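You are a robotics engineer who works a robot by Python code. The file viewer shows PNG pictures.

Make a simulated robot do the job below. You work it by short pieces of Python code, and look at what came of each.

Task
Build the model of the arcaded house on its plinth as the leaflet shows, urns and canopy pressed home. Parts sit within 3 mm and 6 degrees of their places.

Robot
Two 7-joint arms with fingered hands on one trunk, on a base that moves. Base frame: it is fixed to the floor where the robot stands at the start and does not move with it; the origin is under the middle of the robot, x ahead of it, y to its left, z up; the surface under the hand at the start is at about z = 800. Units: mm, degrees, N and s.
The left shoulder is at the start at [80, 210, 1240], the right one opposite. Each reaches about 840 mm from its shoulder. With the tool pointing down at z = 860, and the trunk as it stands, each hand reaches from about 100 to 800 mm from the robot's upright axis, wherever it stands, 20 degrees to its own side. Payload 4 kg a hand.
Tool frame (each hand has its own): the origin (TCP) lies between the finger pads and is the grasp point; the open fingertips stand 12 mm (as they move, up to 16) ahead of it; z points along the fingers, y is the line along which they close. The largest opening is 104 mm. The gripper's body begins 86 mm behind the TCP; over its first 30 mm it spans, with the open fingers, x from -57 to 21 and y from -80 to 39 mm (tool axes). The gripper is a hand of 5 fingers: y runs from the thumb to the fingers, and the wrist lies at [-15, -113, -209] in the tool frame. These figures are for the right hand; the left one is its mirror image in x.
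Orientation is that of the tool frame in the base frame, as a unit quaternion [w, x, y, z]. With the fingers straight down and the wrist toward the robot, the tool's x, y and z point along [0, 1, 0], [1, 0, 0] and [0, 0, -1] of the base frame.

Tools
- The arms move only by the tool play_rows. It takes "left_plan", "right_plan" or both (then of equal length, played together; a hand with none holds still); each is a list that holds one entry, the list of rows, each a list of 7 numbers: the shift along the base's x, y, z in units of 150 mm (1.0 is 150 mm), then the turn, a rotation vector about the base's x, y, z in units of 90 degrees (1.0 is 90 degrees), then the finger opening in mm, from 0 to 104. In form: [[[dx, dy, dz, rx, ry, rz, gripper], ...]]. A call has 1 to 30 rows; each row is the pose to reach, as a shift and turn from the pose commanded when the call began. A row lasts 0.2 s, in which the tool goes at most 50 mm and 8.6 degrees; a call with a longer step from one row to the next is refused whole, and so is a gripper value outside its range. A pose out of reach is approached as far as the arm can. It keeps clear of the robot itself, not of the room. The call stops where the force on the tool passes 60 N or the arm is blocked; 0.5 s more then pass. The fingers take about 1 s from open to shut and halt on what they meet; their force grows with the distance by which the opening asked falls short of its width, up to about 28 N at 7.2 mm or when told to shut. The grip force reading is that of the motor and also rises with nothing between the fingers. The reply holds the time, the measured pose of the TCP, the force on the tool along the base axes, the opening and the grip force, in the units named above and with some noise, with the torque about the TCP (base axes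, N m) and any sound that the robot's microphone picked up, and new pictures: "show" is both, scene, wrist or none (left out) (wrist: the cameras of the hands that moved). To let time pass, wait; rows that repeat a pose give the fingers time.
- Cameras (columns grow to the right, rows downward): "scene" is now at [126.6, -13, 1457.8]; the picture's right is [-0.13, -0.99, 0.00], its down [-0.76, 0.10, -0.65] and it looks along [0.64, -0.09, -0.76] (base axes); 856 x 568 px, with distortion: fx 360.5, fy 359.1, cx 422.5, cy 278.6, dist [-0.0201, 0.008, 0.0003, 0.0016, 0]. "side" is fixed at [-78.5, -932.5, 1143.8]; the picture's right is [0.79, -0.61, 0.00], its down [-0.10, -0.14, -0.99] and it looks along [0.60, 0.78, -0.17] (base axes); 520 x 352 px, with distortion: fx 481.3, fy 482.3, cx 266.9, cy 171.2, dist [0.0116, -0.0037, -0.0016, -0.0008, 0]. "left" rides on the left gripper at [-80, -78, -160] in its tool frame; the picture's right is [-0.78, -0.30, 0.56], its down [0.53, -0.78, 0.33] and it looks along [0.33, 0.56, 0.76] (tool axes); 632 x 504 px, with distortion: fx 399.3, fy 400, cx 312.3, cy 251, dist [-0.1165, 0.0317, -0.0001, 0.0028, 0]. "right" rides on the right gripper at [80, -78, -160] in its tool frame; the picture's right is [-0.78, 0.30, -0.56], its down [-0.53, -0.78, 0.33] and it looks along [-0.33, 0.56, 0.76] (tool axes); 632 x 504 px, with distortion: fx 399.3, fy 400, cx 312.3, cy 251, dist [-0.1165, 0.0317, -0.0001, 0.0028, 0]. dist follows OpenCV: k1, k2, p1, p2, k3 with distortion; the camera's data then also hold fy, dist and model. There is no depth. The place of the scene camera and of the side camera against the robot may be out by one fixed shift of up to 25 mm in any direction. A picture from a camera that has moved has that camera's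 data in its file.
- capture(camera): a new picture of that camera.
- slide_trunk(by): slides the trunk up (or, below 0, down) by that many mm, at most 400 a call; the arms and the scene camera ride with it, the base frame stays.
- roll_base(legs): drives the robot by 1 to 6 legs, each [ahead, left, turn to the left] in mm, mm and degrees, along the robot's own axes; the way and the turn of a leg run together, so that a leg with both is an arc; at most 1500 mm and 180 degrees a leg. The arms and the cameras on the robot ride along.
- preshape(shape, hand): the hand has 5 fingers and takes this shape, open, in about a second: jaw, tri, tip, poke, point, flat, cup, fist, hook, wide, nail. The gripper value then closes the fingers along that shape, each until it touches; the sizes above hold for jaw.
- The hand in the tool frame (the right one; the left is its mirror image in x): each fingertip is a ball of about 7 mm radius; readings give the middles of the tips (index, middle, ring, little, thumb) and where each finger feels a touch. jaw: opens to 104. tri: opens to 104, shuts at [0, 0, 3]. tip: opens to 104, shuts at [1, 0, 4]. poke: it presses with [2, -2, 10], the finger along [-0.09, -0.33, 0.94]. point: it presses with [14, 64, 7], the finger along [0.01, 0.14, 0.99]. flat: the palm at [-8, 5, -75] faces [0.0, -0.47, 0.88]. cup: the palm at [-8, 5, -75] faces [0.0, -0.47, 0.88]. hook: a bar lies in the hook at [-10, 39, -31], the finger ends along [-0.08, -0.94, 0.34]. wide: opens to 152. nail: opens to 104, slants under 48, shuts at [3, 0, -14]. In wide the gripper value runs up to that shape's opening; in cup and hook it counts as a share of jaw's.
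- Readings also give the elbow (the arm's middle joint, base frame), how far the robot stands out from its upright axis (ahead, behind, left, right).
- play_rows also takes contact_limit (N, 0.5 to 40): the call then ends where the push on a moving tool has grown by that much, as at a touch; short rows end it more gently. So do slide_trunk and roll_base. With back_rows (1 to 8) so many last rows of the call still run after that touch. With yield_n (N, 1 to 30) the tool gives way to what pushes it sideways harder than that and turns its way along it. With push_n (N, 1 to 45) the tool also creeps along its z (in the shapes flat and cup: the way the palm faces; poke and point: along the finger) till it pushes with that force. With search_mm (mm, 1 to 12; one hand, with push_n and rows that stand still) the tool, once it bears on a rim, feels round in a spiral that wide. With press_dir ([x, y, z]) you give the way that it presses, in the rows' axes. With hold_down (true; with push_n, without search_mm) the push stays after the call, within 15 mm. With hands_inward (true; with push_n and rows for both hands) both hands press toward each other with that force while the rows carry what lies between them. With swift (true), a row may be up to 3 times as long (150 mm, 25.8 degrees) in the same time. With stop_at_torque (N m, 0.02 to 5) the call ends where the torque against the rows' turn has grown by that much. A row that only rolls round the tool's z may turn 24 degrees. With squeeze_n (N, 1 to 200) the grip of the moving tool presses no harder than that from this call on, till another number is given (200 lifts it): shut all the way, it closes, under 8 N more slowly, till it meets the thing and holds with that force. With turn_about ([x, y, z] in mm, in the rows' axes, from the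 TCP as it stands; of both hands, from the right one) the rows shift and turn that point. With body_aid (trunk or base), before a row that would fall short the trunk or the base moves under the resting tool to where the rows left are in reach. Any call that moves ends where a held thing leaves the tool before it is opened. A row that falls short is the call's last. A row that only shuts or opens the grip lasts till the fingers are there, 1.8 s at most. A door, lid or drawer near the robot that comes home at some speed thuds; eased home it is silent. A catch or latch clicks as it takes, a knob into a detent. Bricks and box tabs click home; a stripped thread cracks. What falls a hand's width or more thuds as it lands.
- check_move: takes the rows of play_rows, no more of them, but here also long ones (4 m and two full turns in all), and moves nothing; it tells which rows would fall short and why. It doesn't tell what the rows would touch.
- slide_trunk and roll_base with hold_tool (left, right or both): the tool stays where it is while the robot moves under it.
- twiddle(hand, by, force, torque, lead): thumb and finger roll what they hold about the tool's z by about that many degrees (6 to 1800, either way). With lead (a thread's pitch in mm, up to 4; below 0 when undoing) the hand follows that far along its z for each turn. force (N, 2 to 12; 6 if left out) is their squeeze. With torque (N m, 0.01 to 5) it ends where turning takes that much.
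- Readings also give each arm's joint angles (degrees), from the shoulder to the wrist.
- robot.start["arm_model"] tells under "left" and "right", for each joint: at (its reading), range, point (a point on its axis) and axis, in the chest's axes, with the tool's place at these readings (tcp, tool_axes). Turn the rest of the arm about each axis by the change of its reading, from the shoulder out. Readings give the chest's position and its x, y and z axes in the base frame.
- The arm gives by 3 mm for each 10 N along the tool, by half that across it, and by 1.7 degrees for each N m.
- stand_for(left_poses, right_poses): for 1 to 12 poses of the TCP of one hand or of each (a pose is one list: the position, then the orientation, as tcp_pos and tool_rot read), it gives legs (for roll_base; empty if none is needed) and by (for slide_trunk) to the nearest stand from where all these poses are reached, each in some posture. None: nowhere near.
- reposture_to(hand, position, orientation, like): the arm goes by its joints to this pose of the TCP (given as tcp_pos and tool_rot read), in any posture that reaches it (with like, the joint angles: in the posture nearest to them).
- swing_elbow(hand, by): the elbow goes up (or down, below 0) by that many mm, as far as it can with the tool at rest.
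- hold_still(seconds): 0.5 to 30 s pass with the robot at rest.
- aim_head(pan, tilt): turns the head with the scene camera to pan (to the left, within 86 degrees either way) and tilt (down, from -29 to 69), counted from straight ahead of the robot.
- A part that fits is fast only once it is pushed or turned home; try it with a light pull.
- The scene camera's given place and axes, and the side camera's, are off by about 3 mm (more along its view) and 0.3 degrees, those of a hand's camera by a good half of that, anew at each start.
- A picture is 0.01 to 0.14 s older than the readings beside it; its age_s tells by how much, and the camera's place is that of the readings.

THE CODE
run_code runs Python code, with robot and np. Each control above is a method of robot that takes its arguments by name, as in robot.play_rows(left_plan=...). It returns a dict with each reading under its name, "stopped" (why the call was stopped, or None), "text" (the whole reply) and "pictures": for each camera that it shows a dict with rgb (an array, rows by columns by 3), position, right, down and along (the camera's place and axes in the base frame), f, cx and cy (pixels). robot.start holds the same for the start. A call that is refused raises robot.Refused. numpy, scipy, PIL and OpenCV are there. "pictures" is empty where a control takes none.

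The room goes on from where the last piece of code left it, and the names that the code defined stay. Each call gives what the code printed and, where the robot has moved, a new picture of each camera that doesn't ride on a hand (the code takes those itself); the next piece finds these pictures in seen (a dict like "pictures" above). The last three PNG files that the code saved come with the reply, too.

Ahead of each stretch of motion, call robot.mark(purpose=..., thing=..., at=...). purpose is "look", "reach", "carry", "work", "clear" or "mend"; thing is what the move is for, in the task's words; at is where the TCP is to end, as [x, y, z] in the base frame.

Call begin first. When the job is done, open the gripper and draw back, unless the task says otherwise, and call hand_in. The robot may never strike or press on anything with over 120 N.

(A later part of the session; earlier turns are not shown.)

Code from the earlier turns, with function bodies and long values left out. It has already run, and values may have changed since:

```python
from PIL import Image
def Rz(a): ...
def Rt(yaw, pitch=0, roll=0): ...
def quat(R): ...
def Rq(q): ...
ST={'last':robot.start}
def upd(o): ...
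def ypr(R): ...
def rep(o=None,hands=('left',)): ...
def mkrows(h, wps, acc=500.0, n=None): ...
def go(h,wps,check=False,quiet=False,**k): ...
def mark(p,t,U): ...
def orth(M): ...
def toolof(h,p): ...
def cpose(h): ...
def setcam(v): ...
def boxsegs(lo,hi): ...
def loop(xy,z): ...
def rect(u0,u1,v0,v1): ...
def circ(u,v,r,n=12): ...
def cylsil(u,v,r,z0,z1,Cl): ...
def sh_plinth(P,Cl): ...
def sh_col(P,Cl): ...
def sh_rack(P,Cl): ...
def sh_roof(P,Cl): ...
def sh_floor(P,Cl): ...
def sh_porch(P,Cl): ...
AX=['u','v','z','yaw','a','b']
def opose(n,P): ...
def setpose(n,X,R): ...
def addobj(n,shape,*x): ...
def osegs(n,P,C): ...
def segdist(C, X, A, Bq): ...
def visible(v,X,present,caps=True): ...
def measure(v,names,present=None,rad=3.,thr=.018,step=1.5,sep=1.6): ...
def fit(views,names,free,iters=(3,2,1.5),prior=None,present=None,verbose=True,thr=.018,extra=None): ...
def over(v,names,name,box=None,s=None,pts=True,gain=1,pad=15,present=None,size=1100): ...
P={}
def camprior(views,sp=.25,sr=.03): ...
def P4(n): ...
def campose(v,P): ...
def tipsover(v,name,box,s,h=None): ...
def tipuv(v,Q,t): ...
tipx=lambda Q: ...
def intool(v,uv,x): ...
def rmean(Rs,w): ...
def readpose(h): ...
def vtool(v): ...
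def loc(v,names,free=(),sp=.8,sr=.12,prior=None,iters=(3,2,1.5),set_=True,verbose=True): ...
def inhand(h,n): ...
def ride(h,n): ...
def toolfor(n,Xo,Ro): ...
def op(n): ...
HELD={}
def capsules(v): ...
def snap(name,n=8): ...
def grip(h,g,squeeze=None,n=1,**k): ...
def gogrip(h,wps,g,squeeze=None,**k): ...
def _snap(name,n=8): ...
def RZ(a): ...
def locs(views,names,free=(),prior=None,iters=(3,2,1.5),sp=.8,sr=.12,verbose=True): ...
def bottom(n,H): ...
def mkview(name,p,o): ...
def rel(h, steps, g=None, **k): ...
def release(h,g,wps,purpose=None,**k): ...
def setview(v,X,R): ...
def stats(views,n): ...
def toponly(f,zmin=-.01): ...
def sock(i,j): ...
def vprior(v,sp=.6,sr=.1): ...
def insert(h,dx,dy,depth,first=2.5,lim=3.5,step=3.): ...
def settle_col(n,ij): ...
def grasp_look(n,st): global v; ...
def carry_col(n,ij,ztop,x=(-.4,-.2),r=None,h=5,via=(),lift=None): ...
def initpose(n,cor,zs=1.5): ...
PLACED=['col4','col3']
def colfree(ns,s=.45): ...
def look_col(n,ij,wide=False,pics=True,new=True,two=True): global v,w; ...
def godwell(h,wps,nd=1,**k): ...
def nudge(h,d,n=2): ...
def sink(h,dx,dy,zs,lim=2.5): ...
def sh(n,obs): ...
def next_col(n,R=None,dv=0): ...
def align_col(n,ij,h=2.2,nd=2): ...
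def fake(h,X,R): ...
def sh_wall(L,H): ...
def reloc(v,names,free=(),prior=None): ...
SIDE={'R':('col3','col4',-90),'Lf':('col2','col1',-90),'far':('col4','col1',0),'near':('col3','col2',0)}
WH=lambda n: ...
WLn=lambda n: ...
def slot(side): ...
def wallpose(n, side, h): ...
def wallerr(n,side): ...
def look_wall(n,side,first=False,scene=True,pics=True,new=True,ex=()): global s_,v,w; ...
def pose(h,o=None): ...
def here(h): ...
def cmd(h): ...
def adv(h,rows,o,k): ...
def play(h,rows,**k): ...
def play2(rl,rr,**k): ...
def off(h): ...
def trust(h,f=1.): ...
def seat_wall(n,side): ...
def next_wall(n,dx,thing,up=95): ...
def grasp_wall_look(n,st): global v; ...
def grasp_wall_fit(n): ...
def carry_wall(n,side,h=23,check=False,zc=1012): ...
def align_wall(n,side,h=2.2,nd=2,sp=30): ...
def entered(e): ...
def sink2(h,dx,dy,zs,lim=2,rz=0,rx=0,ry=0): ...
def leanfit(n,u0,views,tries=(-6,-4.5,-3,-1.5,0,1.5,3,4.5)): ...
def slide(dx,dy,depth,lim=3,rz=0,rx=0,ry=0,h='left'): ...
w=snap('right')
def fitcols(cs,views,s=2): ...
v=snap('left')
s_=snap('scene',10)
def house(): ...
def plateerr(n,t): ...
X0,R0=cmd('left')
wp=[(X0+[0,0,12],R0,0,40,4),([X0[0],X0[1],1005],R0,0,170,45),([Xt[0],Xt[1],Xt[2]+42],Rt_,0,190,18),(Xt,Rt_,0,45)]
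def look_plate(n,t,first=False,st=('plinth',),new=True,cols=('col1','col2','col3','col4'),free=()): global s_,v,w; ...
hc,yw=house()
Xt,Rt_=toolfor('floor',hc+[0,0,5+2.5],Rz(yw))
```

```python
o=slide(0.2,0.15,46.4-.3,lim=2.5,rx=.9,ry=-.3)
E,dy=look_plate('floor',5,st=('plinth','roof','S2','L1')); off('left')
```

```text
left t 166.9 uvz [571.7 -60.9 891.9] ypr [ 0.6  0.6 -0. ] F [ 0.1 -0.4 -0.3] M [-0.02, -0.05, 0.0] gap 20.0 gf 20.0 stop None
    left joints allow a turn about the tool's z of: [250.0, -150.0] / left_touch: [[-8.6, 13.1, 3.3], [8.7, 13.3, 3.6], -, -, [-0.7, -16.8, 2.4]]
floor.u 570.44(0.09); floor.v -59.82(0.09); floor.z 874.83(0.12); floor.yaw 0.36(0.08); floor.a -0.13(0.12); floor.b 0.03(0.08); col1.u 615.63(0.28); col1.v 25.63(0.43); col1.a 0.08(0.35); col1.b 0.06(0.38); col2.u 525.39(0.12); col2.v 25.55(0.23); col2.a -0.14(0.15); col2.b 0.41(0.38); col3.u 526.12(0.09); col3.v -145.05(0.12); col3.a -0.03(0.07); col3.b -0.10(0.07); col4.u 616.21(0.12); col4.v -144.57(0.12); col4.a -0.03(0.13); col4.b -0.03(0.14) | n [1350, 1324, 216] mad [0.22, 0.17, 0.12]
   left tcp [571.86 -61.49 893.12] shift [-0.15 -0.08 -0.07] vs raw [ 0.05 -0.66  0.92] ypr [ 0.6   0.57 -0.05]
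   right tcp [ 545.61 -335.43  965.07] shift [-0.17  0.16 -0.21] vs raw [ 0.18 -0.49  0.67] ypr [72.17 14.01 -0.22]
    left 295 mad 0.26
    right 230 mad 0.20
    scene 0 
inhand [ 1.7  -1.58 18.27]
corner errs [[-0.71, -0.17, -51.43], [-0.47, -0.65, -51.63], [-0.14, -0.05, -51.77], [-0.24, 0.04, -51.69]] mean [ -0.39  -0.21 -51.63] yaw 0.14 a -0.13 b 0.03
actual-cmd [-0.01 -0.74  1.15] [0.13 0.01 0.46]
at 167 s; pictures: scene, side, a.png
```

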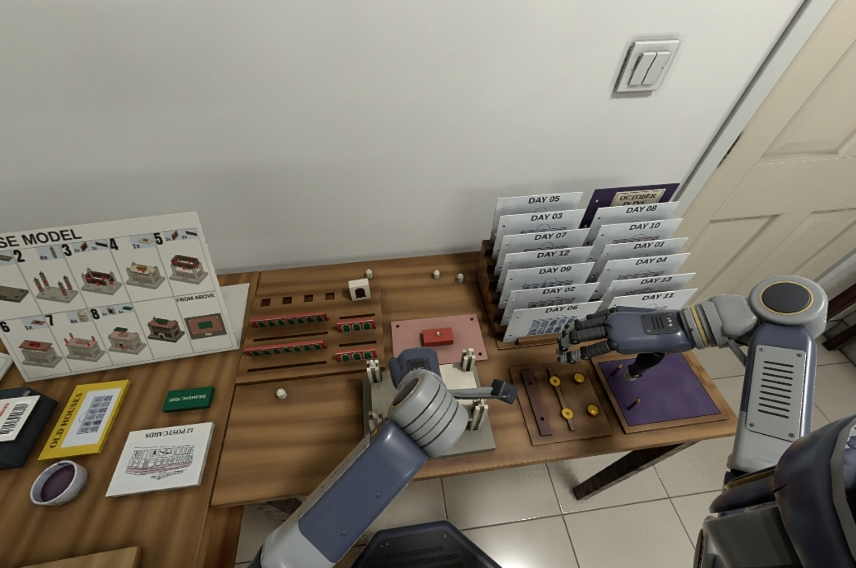

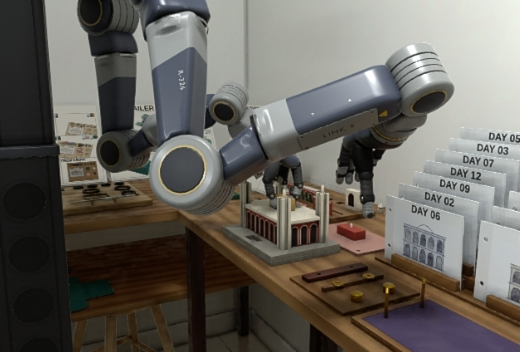

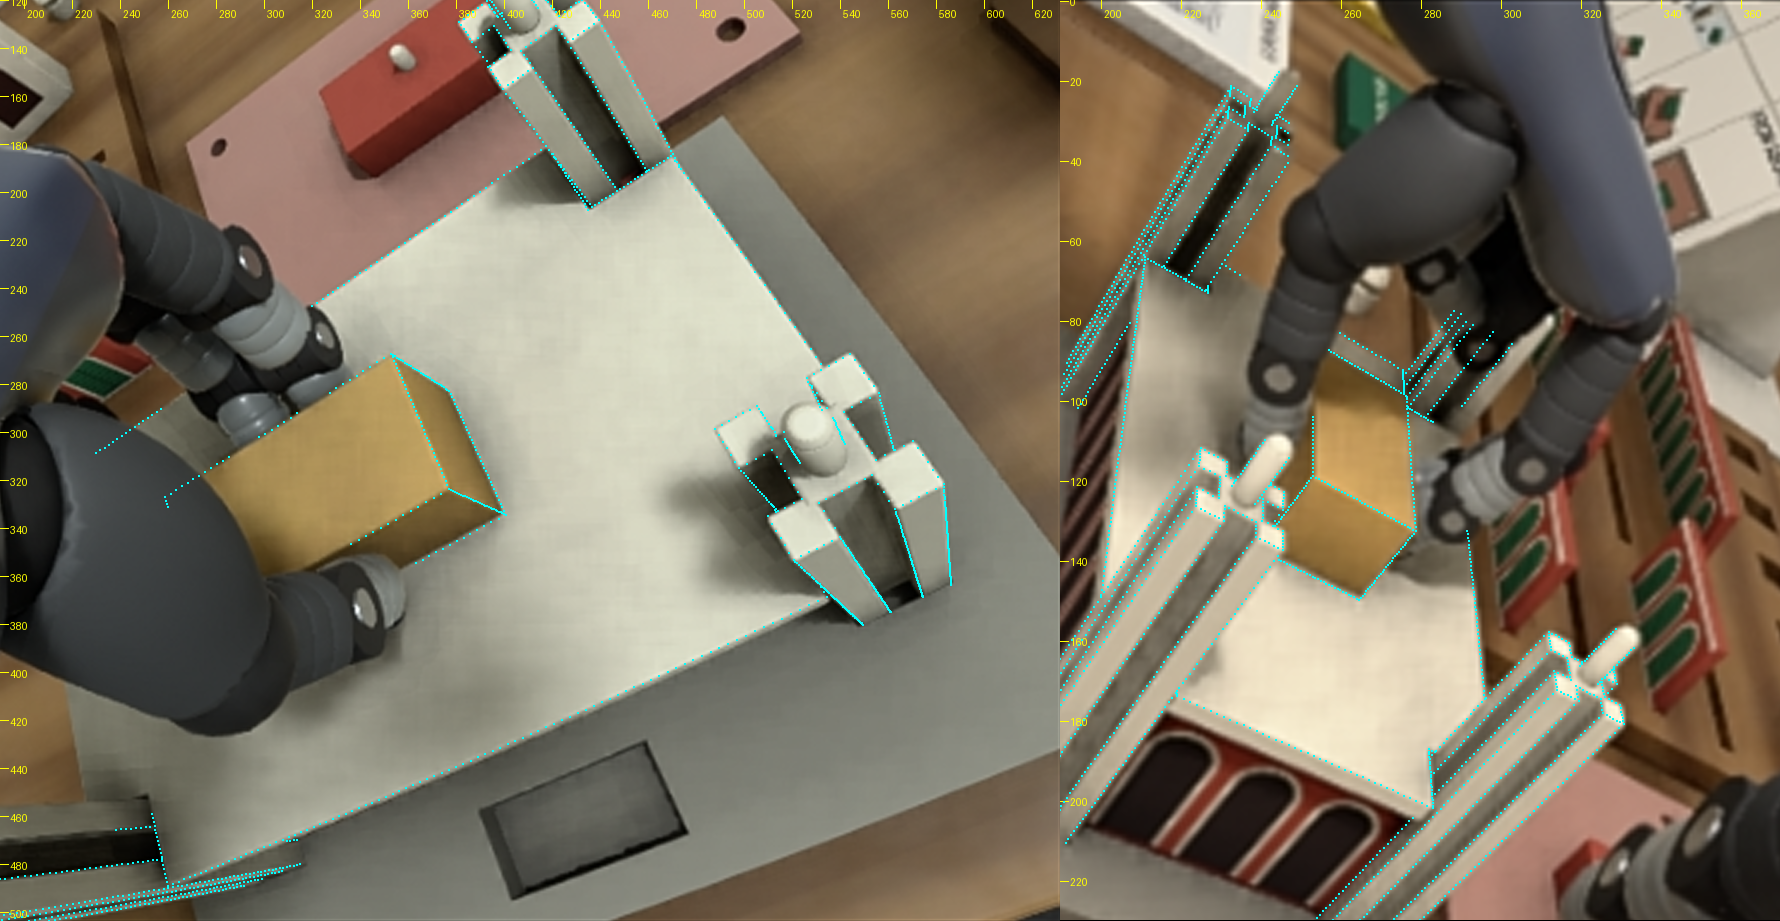

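```python
hc,yw=house(); HELD.pop('floor'); setpose('floor',np.array([570.6,-59.85,874.3]),Rz(.3))
def next_wall(n,dx,thing,up=95,g0=20,g=22,what='wall',du=.5,dz=0,zt=None):
    X0,R0=cmd('left'); c=op(n); G=np.array([c[0]+du,c[1]-dx,c[2]-4.2])
    mark('clear',what,X0+[0,0,up]); play('left',[[0,0,-dz/150,0,0,0,g0]])
    mark('reach',thing,G); zt=zt or max(X0[2]+up,985)
    rows=mkrows('left',[([X0[0],X0[1],zt-25],R0,g0,110,3),([X0[0],X0[1],zt+15],R0,g,160,35),([G[0],G[1],965],Rt(0),g,215,45),(G+[0,0,14],Rt(0),g,130,2),(G,Rt(0),g,35)]); last=rows[-1].copy(); last[6]=0
    print(len(rows)); o=play('left',np.vstack([rows,last]),squeeze_n=14); rep(o); print(o['left_fingertips'],ST['dev'])
next_wall('S1',9,'short green wall',g0=44,g=24,what='floor plate',dz=.7)
v=snap('left'); reloc(v,['rack','S3','roof','porch','plinth','col1']); off('left')
grasp_wall_fit('S1')
over(v,['S1','S3','rack','roof','porch'],'a.png',box=(100,0,632,504),s=2)
```

```text
16
left t 173.3 uvz [691.9  56.6 844.3] ypr [ 0.  -0.3 -0. ] F [ 0.6 -0.1 -0.3] M [-0.01, 0.03, 0.0] gap 0.1 gf 13.9 stop None
    left joints allow a turn about the tool's z of: [190.0, -150.0] / left_touch: [[-8.8, 1.6, 4.0], [9.5, 1.5, 3.3], -, -, [0.2, -3.9, 3.0]]
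[[-8.8, 7.2, 3.7], [9.1, 7.0, 3.8], [24.8, -6.7, -56.9], [36.2, -8.0, -63.1], [-0.5, -8.9, 3.3]] [ 0.28  0.11 -1.19]
 | n [834] mad [0.28]
   left tcp [692.79  55.9  844.33] shift [-0.01 -0.01  0.02] vs raw [ 0.71 -0.26 -0.4 ] ypr [ 0.17  0.15 -0.04]
actual-cmd [ 0.99 -0.15 -1.59] [-0.04 -0.15  0.17]
n 76 mad 0.20 S1.u 693.39(0.26); S1.v 65.91(0.20); S1.z 850.19(0.30); S1.yaw -0.86(0.46); S1.a 1.34(0.88); S1.b -0.03(0.30)
[10.01  0.64 -5.86]
at 173 s; pictures: scene, side, a.png
```

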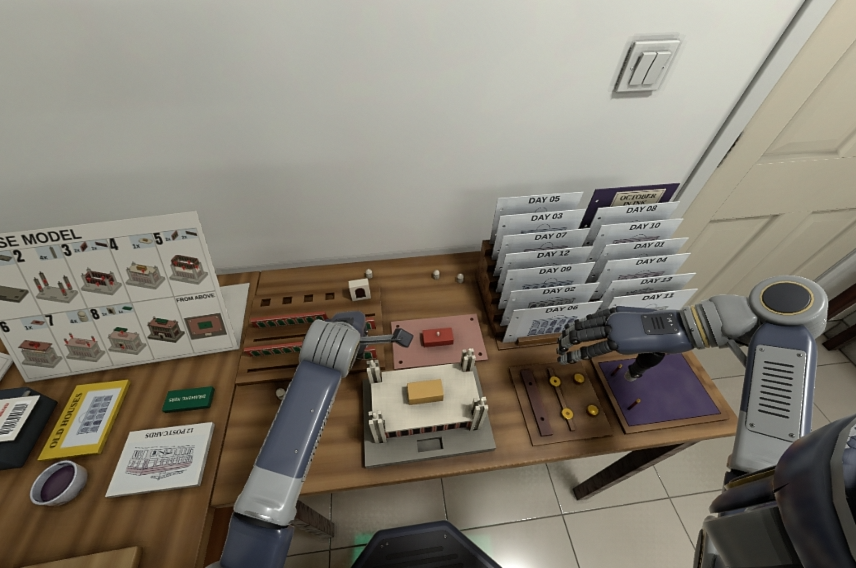

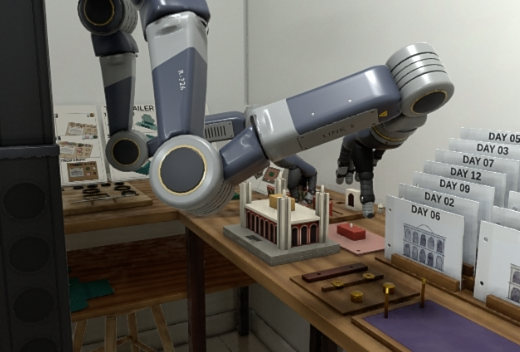

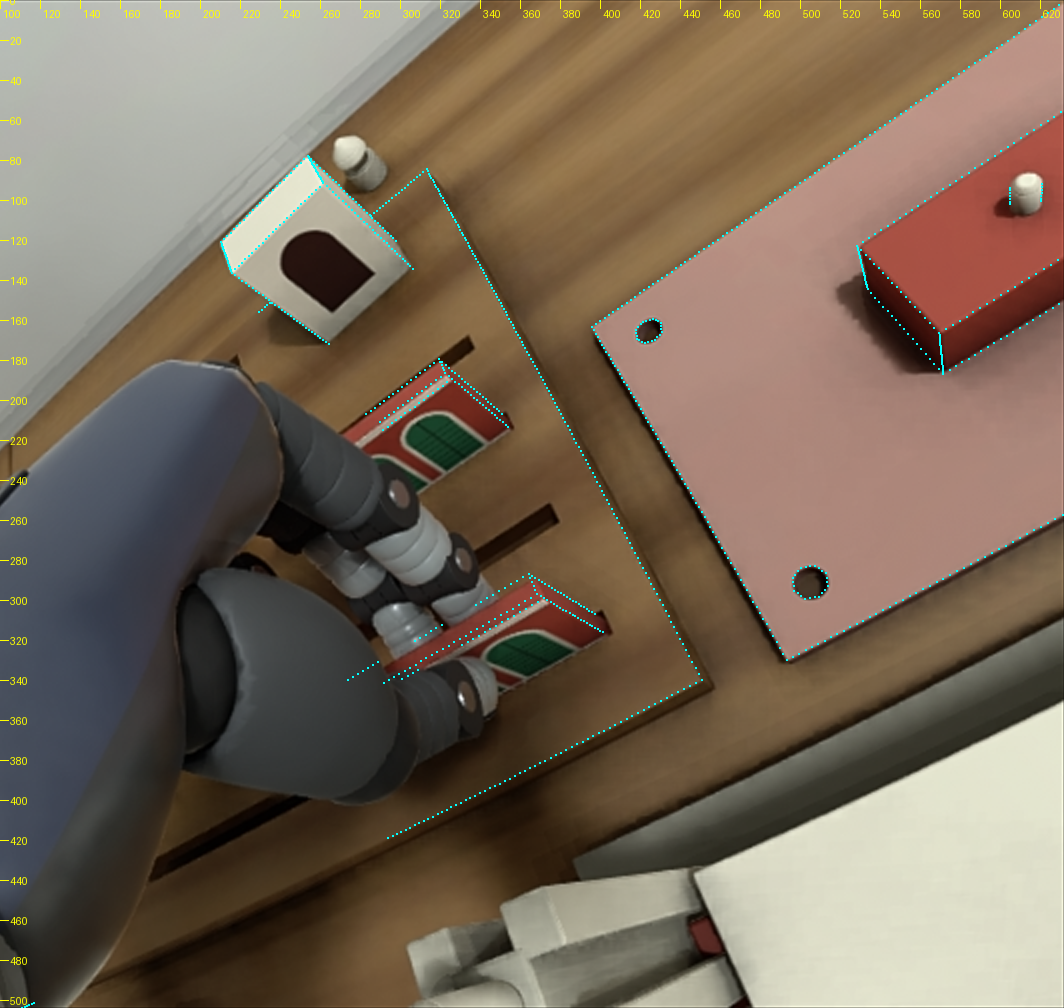

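```python
vS1=v
P['S1.v']=65.0; P['S1.z']=850.1; leanfit('S1',691.6,[v],tries=(-1.5,-.7,0,.7,1.5)); HELD['S1']=inhand('left','S1'); print(HELD['S1'][0])
carry_wall('S1','Lf')
e=look_wall('S1','Lf',first=True,ex=['floor','L1','S2']); off('left')
```

```text
S1 65.87 [691.66  65.14 850.14  -0.48   0.42   0.09]
[ 9.24 -1.09 -5.82]
left t 177.7 uvz [562.   23.7 984.6] ypr [-89.    0.4   0.1] F [ 0.7 -0.4  0.4] M [0.0, 0.03, 0.01] gap 0.0 gf 14.3 stop None
    left joints allow a turn about the tool's z of: [170.0, -120.0] / left_mean force: [0.03, -0.16, -0.56] / left_touch: [[-8.3, 1.9, 4.3], [8.9, 1.7, 2.4], -, -, [-0.7, -4.0, 3.6]]
[ 0.71 -1.8  -0.77] [-14.7, 17.5, 3.2, 109.3, 38.8, -112.2, -58.1]
S1.u 570.24(0.14); S1.v 24.38(0.17); S1.z 990.18(0.16); S1.yaw -88.66(0.26); S1.a 1.98(0.18); S1.b 2.59(0.20); col4.u 616.06(0.09); col4.v -144.65(0.10); col4.yaw 0.30(0.32); col3.u 526.22(0.07); col3.v -145.01(0.11); col3.yaw -0.17(0.26); col2.u 525.49(0.07); col2.v 25.32(0.09); col2.yaw 0.21(0.24); col1.u 615.53(0.09); col1.v 25.62(0.08); col1.yaw -0.22(0.29) | n [1293, 1541, 688] mad [0.23, 0.15, 0.16]
   left tcp [561.42  23.42 983.58] shift [ 0.1  -0.23  0.09] vs raw [-0.56  0.89 -0.27] ypr [-89.12   0.37   0.02]
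   right tcp [ 545.94 -334.96  964.76] shift [ 0.2   0.29 -0.25] vs raw [ 0.42 -0.03  0.36] ypr [72.17 13.95 -0.22]
    left 140 mad 0.23
    right 85 mad 0.18
    scene 14 mad 0.20
ends (across, along, height): -x [ 0.18  1.84 21.1 ]  +x [-1.26  1.71 24.62] yaw 1.15 lean 1.98 roll 2.59
inhand [ 8.84 -0.78 -6.61]
actual-cmd [ 0.15 -0.91 -1.04] [ 0.2  -0.15  0.17]
at 178 s; pictures: scene, side, a.png
```

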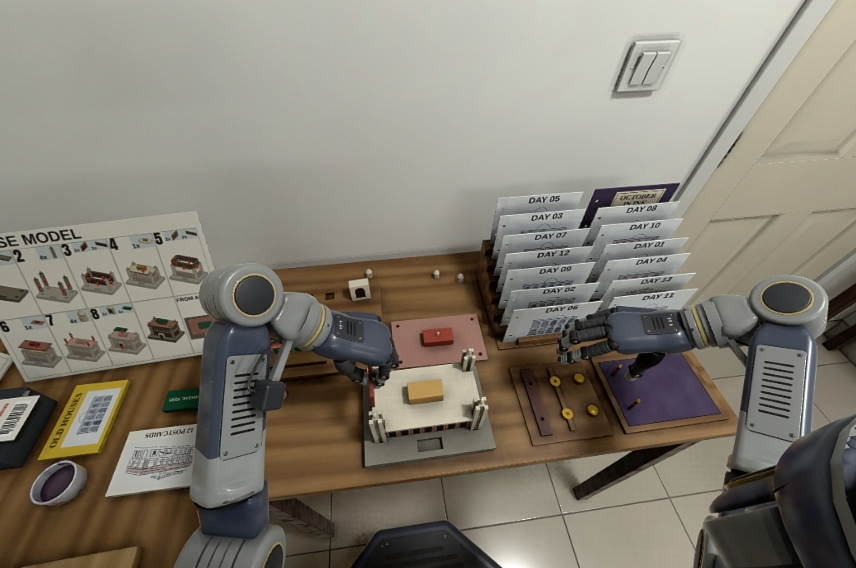

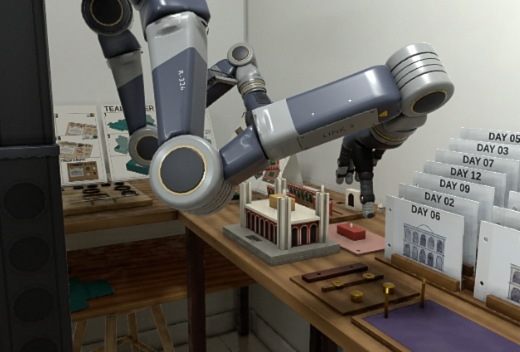

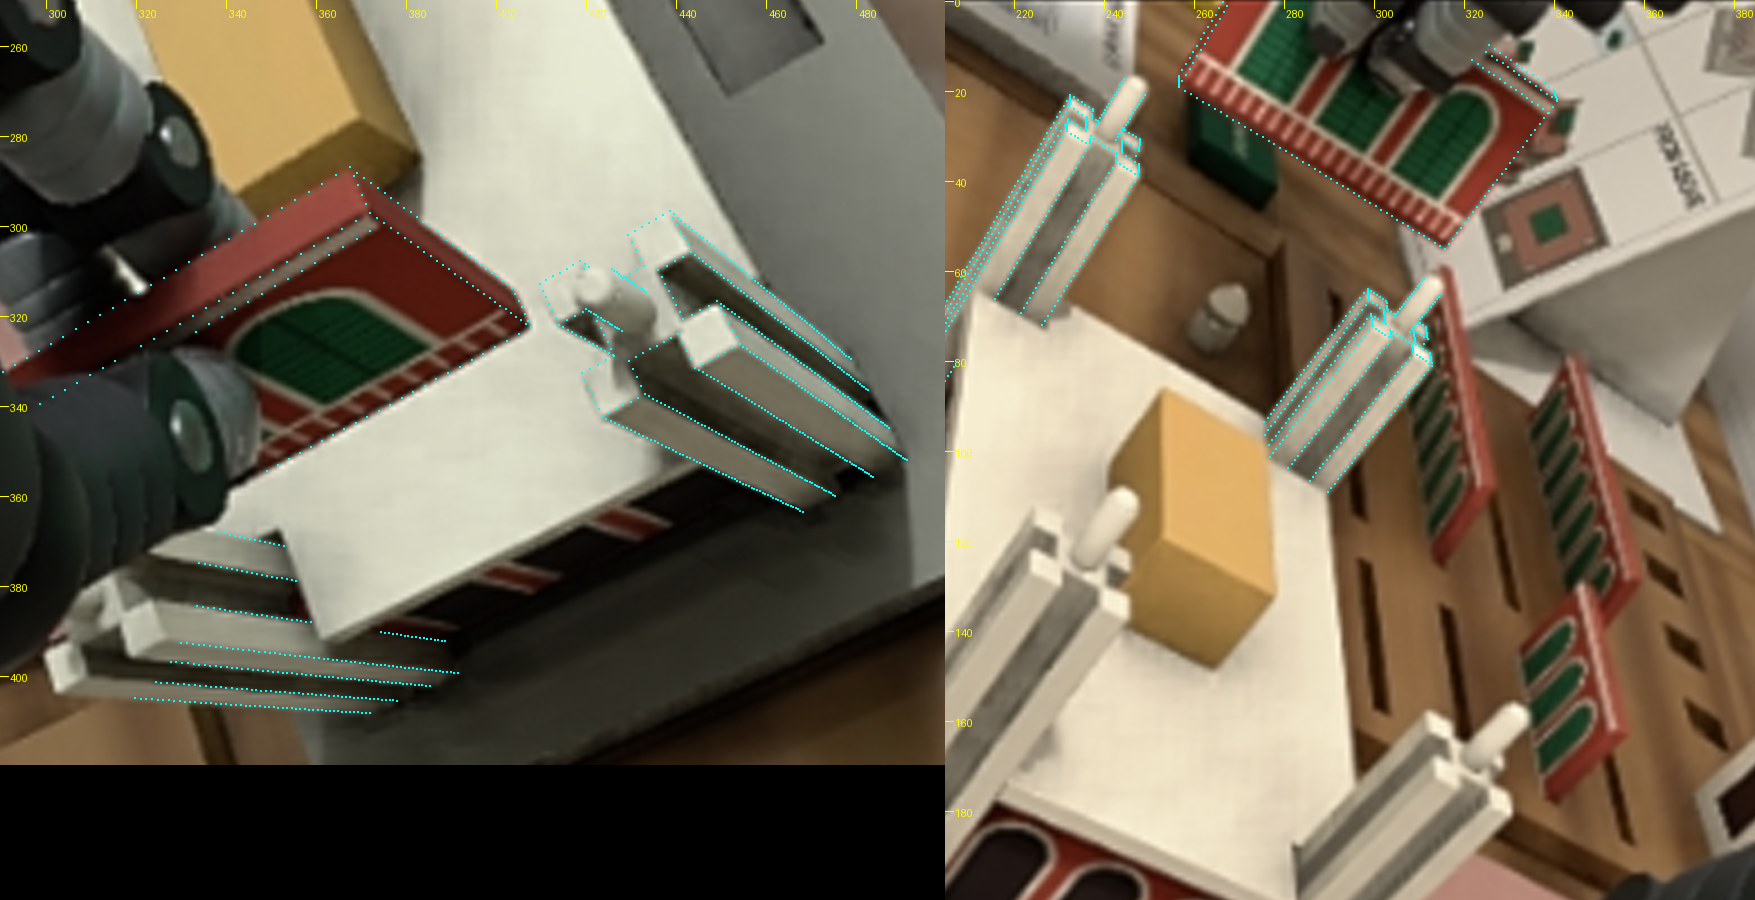

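```python
fit([v,w,s_],['S1'],['S1','wH2'],iters=(1.5,1.2),prior={'wH2':(46,1)}); HELD['S1']=inhand('left','S1')
trust('left',.6)
align_wall('S1','Lf')
e=look_wall('S1','Lf',ex=['floor','L1','S2']); off('left')
```

```text
n 262 mad 0.20 S1.u 570.39(0.10); S1.v 24.08(0.12); S1.z 989.52(0.16); S1.yaw -88.72(0.26); S1.a 2.46(0.19); S1.b 2.38(0.18); wH2 45.22(0.19)
left t 179.4 uvz [561.8  23.4 963.1] ypr [-89.9   2.8  -2.3] F [-0.5  0.  -0.2] M [0.03, 0.01, 0.01] gap 0.0 gf 13.5 stop None
    left joints allow a turn about the tool's z of: [160.0, -120.0] / left_mean force: [-0.28, -0.35, -0.17] / left_touch: [[-8.2, 1.7, 3.7], [8.2, 1.6, 2.8], -, -, [0.1, -4.1, 2.4]]
target [561.3   24.73 963.28] [-90.09   2.84  -2.35]
S1.u 571.35(0.14); S1.v 23.69(0.17); S1.z 969.66(0.14); S1.yaw -91.99(0.27); S1.a -0.12(0.17); S1.b -0.70(0.20); col4.u 616.04(0.10); col4.v -144.66(0.12); col4.yaw 0.17(0.33); col3.u 526.20(0.07); col3.v -144.99(0.11); col3.yaw -0.25(0.27); col2.u 525.54(0.07); col2.v 25.17(0.10); col2.yaw 0.33(0.23); col1.u 615.47(0.09); col1.v 25.51(0.09); col1.yaw -0.06(0.29) | n [1221, 1514, 705] mad [0.24, 0.14, 0.15]
   left tcp [562.13  23.01 963.96] shift [ 0.04 -0.12 -0.02] vs raw [0.07 0.13 0.36] ypr [-89.91   2.88  -2.25]
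   right tcp [ 545.98 -334.85  964.68] shift [-0.03  0.07 -0.09] vs raw [0.37 0.05 0.33] ypr [72.16 13.95 -0.2 ]
    left 132 mad 0.26
    right 68 mad 0.08
    scene 25 mad 0.19
ends (across, along, height): -x [0.22 0.28 3.53]  +x [3.24 0.29 2.57] yaw -2.21 lean -0.12 roll -0.70
inhand [ 9.   -0.37 -6.09]
actual-cmd [ 0.83 -1.72  0.68] [-0.04 -0.11  0.19]
at 179 s; pictures: scene, side, a.png
```

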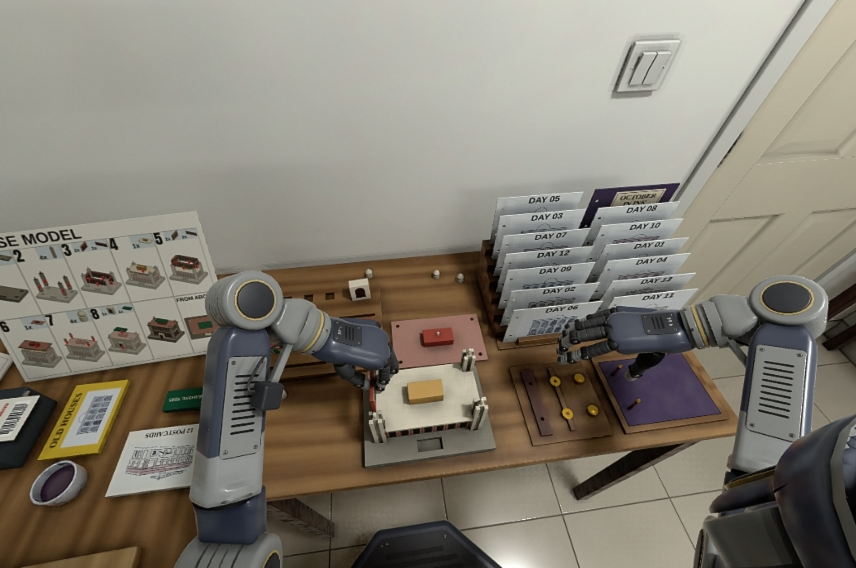

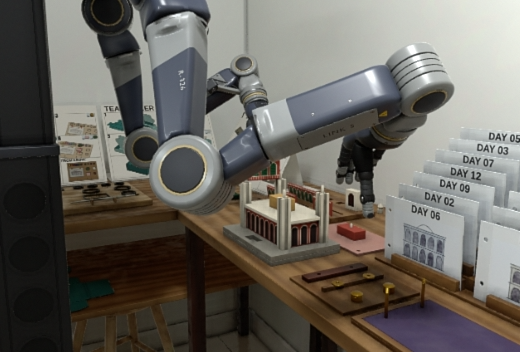

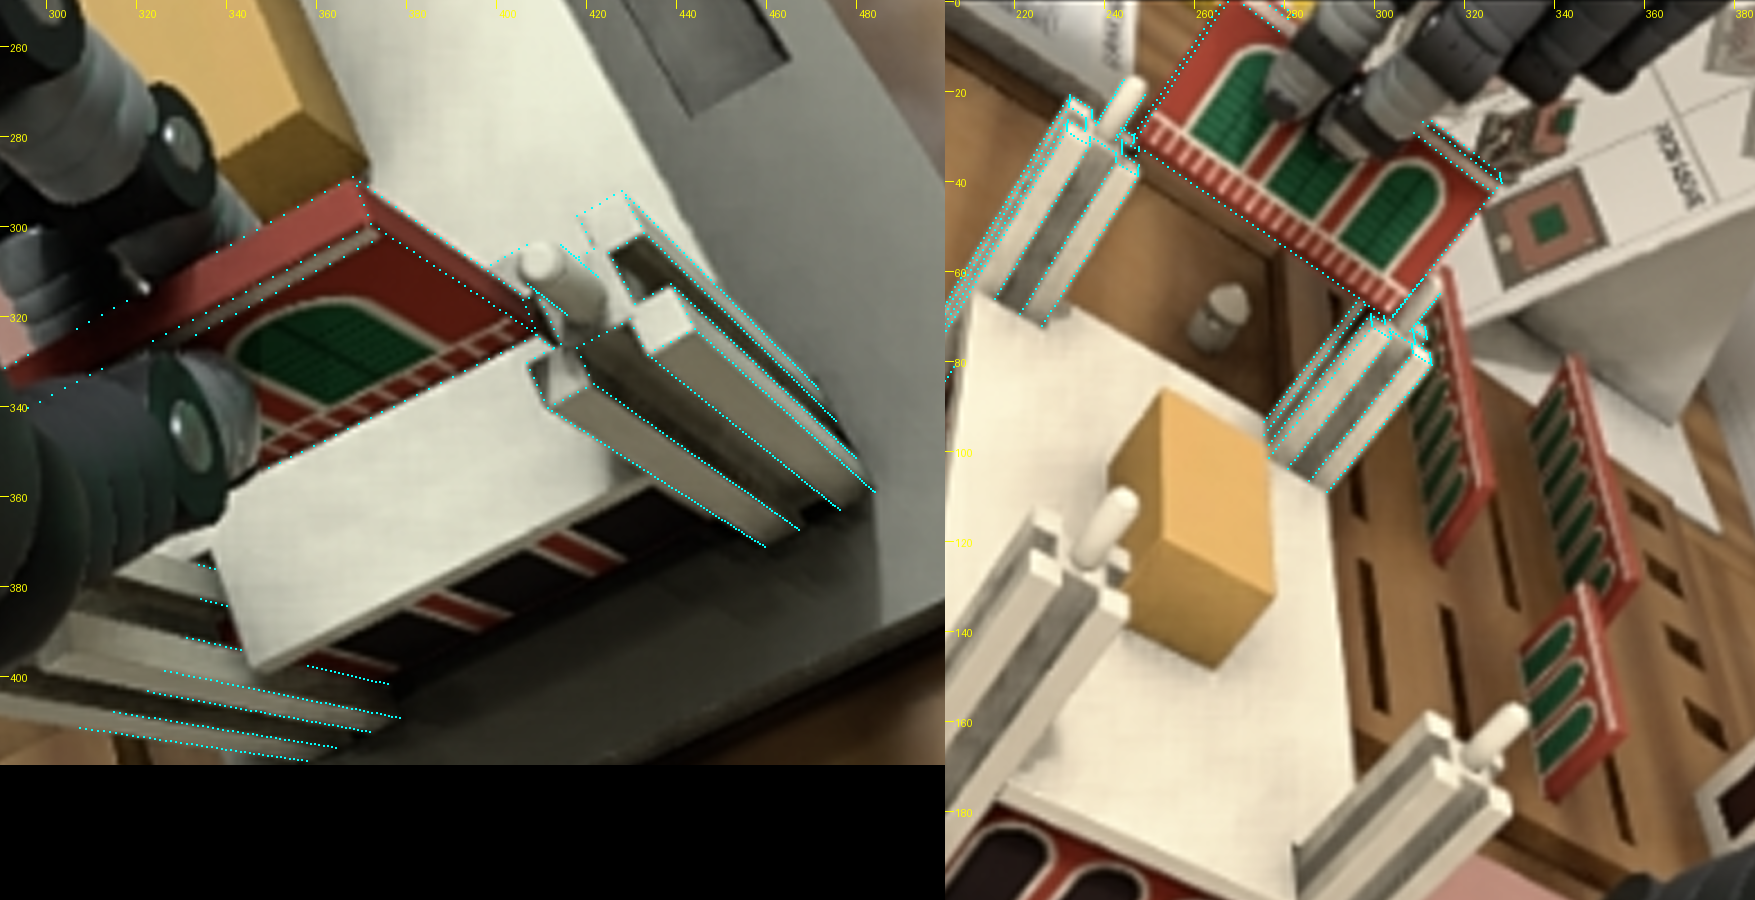

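```python
e=look_wall('S1','Lf',first=True,new=False,ex=['floor','L1','S2'],pics=False)
trust('left')
align_wall('S1','Lf',h=2.0,nd=3,sp=15)
e=look_wall('S1','Lf',first=True,ex=['floor','L1','S2']); off('left')
```

```text
S1.u 571.33(0.14); S1.v 23.57(0.17); S1.z 969.72(0.14); S1.yaw -92.20(0.28); S1.a -0.12(0.17); S1.b -0.73(0.20); col4.u 616.03(0.10); col4.v -144.68(0.12); col4.yaw 0.06(0.33); col3.u 526.19(0.07); col3.v -144.99(0.11); col3.yaw -0.30(0.27); col2.u 525.55(0.07); col2.v 25.07(0.10); col2.yaw 0.38(0.23); col1.u 615.45(0.09); col1.v 25.46(0.09); col1.yaw 0.02(0.29) | n [1221, 1514, 713] mad [0.23, 0.14, 0.16]
   left tcp [562.13  22.91 963.9 ] shift [-0.   -0.05 -0.  ] vs raw [0.07 0.02 0.3 ] ypr [-89.91   2.86  -2.25]
   right tcp [ 545.95 -334.83  964.66] shift [-0.02  0.04 -0.06] vs raw [0.34 0.07 0.32] ypr [72.15 13.95 -0.2 ]
    left 132 mad 0.20
    right 68 mad 0.07
    scene 32 mad 0.23
ends (across, along, height): -x [0.1  0.23 3.61]  +x [3.43 0.25 2.61] yaw -2.45 lean -0.12 roll -0.73
inhand [ 8.97 -0.35 -6.2 ]
left t 181.1 uvz [560.2  25.8 962.3] ypr [-87.8   2.9  -1.9] F [-0.4 -0.2 -0.2] M [0.03, 0.01, 0.01] gap 0.7 gf 14.5 stop None
    left joints allow a turn about the tool's z of: [170.0, -120.0] / left_mean force: [-0.49, 0.19, -0.19] / left_touch: [[-9.4, 2.3, 3.8], [10.2, 3.4, 3.0], -, -, [-0.2, -3.9, 2.8]]
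target [561.41  24.23 962.68] [-87.5    2.77  -1.51]
S1.u 569.44(0.14); S1.v 25.68(0.18); S1.z 968.18(0.15); S1.yaw -89.80(0.31); S1.a -0.61(0.18); S1.b -1.00(0.21); col4.u 615.98(0.09); col4.v -144.73(0.10); col4.yaw -0.01(0.32); col3.u 526.22(0.07); col3.v -144.99(0.11); col3.yaw -0.42(0.27); col2.u 525.50(0.07); col2.v 24.96(0.09); col2.yaw 0.46(0.23); col1.u 615.44(0.09); col1.v 25.44(0.09); col1.yaw 0.08(0.30) | n [1209, 1523, 699] mad [0.23, 0.14, 0.15]
   left tcp [560.17  24.63 962.13] shift [-0.06 -0.1  -0.04] vs raw [-0.72 -0.41 -0.36] ypr [-87.86   2.77  -1.71]
   right tcp [ 545.87 -334.83  964.7 ] shift [ 0.08  0.06 -0.09] vs raw [0.35 0.1  0.3 ] ypr [72.15 13.95 -0.21]
    left 127 mad 0.23
    right 76 mad 0.06
    scene 22 mad 0.27
ends (across, along, height): -x [-0.08 -1.83  2.25]  +x [ 0.07 -1.79  0.89] yaw -0.11 lean -0.61 roll -1.00
inhand [ 9.12 -0.41 -6.35]
actual-cmd [-1.23  0.41 -0.55] [-0.    0.2  -0.37]
at 181 s; pictures: scene, side, a.png
```

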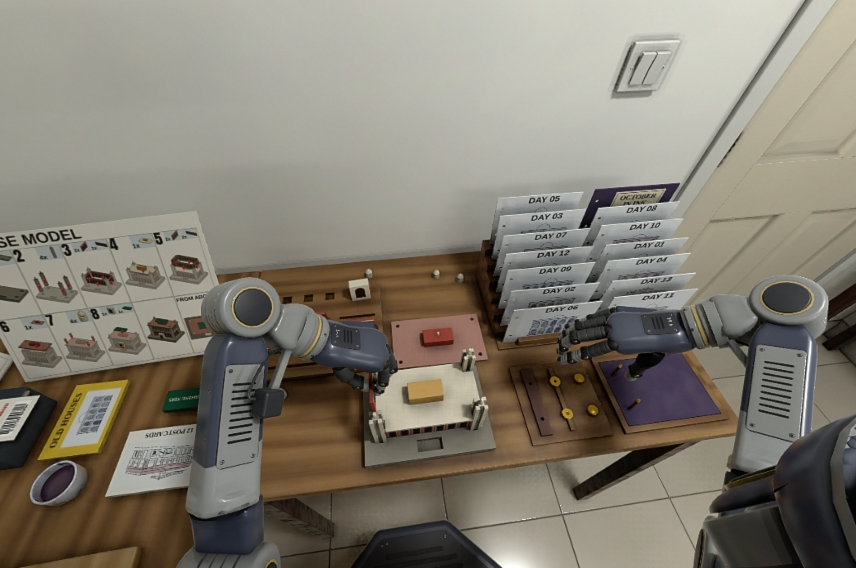

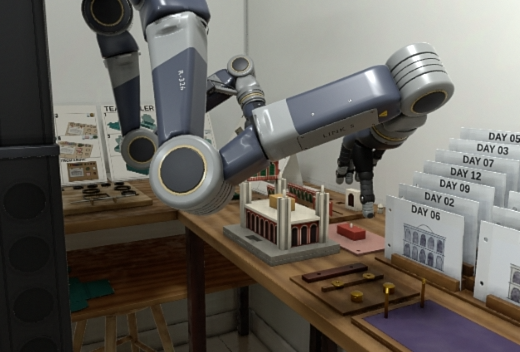

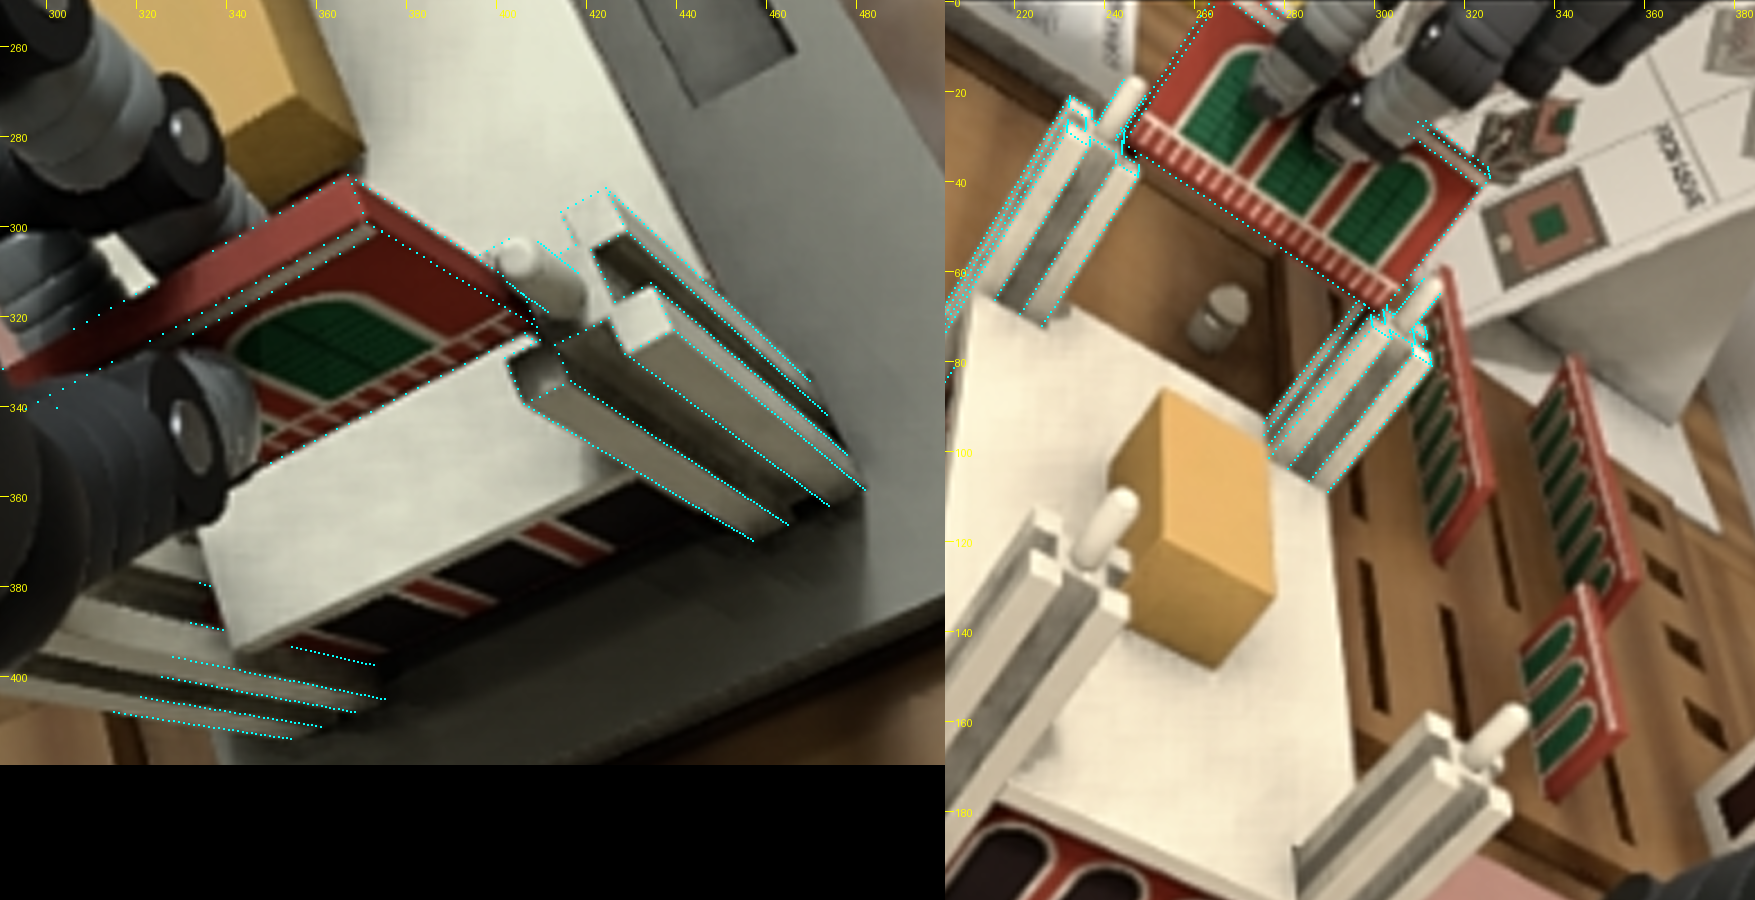

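```python
o=sink2('left',1.2,0,[0,0,.5,1.4,2.6,4,5.6,7.5],lim=2,ry=-.9)
e=look_wall('S1','Lf',first=True,ex=['floor','L1','S2']); off('left'); print(entered(e))
```

```text
left t 183.0 uvz [563.6  26.3 955.3] ypr [-87.8   3.1  -0.9] F [0.7 0.1 0.3] M [0.04, -0.0, -0.02] gap 0.7 gf 14.7 stop None
    left joints allow a turn about the tool's z of: [170.0, -130.0] / left_touch: [[-8.9, 2.0, 4.1], [10.6, 3.4, 3.2], -, -, [-0.1, -3.7, 3.6]]
S1.u 571.13(0.15); S1.v 26.12(0.18); S1.z 960.74(0.14); S1.yaw -89.78(0.32); S1.a -0.65(0.18); S1.b -0.14(0.21); col4.u 615.94(0.08); col4.v -144.77(0.10); col4.yaw -0.02(0.32); col3.u 526.22(0.07); col3.v -145.00(0.11); col3.yaw -0.49(0.27); col2.u 525.46(0.07); col2.v 24.95(0.09); col2.yaw 0.49(0.22); col1.u 615.42(0.09); col1.v 25.44(0.09); col1.yaw 0.10(0.30) | n [1234, 1514, 704] mad [0.24, 0.14, 0.16]
   left tcp [561.93  25.05 954.49] shift [-0.02 -0.04 -0.12] vs raw [-1.4  -0.5  -0.28] ypr [-87.88   2.81  -0.81]
   right tcp [ 545.88 -334.8   964.63] shift [ 0.04  0.04 -0.1 ] vs raw [0.36 0.13 0.24] ypr [72.15 13.95 -0.21]
    left 120 mad 0.22
    right 75 mad 0.08
    scene 24 mad 0.36
ends (across, along, height): -x [-0.47  0.57 -5.79]  +x [-0.35  0.6  -5.97] yaw -0.09 lean -0.65 roll -0.14
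inhand [ 9.14 -0.42 -6.41]
actual-cmd [-0.68  0.82 -0.69] [-0.01  0.2  -0.34]
True
at 183 s; pictures: scene, side, a.png
```

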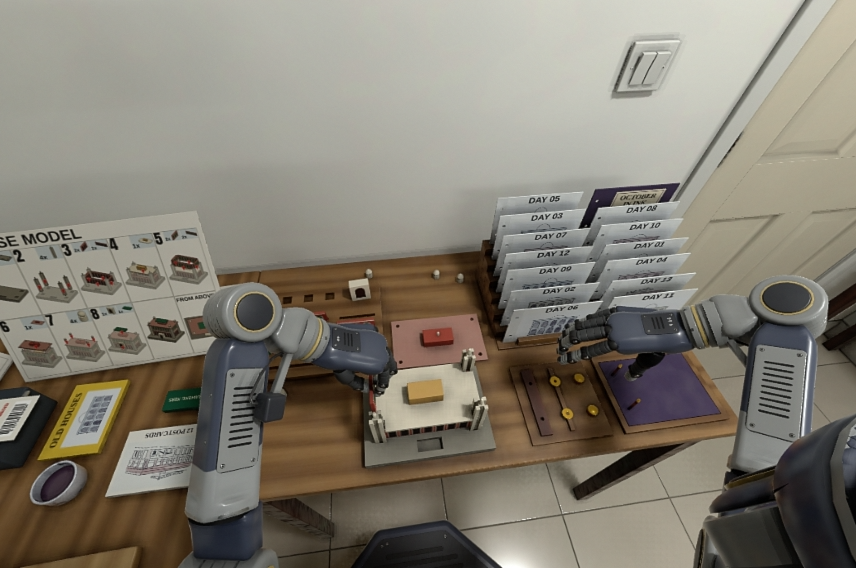

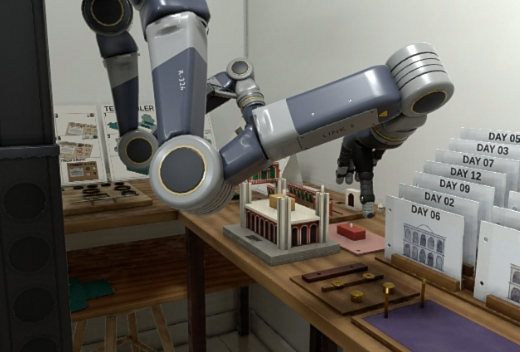

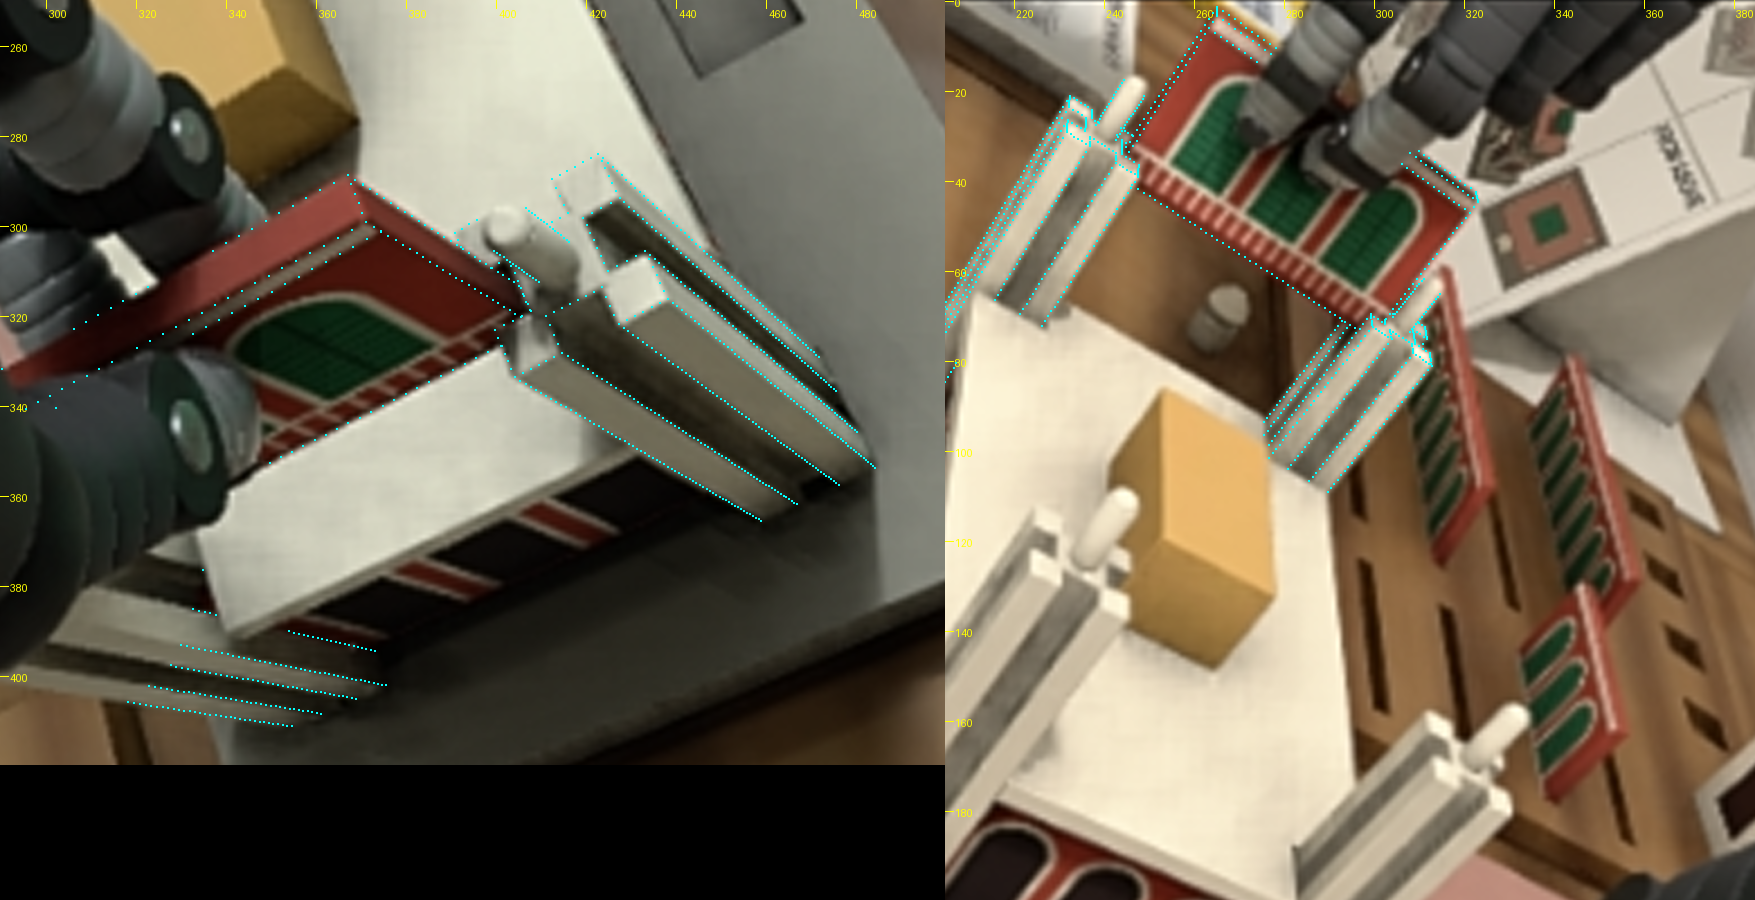

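```python
o=slide(-.3,-.6,41.0)
def check_seat(n,side,ex=('floor',),box=(205,0,385,200)):
    global v,w,s_
    w=snap('right'); v=snap('left'); s_=snap('scene',10)
    locs([v,w,s_],['plinth','roof']+list(ex)+PLACED,iters=(4,3,2,1.5),sp=1.,sr=.12,verbose=False); ride('left',n)
    ph={n+'.'+k:(None,s) for k,s in zip(AX,(.7,.7,1,.7,.7,.7))}
    fit([v,w,s_],[n],[n],iters=(2.5,2,1.5),prior=ph); e=wallerr(n,side)
    I1=over(v,[n]+list(SIDE[side][:2]),None,box=(290,220,540,420),s=4); I2=over(w,[n]+list(SIDE[side][:2]),None,box=box,s=4)
    I=Image.new('RGB',(I1.width+I2.width,max(I1.height,I2.height))); I.paste(I1,(0,0)); I.paste(I2,(I1.width,0)); I.save('b.png')
    return e
def seat_wall(n,side):
    c,yw=slot(side); setpose(n,np.r_[c[:2],P['floor.z']+P['wH2']],Rz(yw)); HELD.pop(n,None)
e=check_seat('S1','Lf')
if abs(e[:,2].mean()+47.1)<1.6:
    seat_wall('S1','Lf')
    next_wall('S3',9,'short green wall',g0=20,g=24,du=0,up=75)
    v=snap('left'); reloc(v,['rack','roof','porch','plinth','col1']); off('left'); vS3=v
    P['S3.v']=64.7; P['S3.z']=850.1; leanfit('S3',763,[v],tries=(-1.5,-.7,0,.7,1.5)); HELD['S3']=inhand('left','S3'); print(HELD['S3'][0])
    over(v,['S3','rack','roof','porch'],'a.png',box=(100,0,632,504),s=2)
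```

```text
left t 185.3 uvz [561.3  25.4 916.4] ypr [-87.8   3.1  -0.9] F [-0.   0.6  0.6] M [-0.02, -0.02, 0.03] gap 0.2 gf 14.1 stop None
    left joints allow a turn about the tool's z of: [170.0, -140.0] / left_touch: [[-9.7, 2.7, 3.5], [8.8, 3.1, 3.9], -, -, [0.3, -4.4, 2.7]]
n 178 mad 0.28 S1.u 570.37(0.16); S1.v 25.09(0.13); S1.z 922.63(0.12); S1.yaw -90.20(0.30); S1.a -0.61(0.22); S1.b 1.06(0.25)
ends (across, along, height): -x [  0.25   0.76 -44.7 ]  +x [  0.93   0.78 -43.26] yaw -0.51 lean -0.61 roll 1.06
at 185 s; pictures: scene, side, b.png
```

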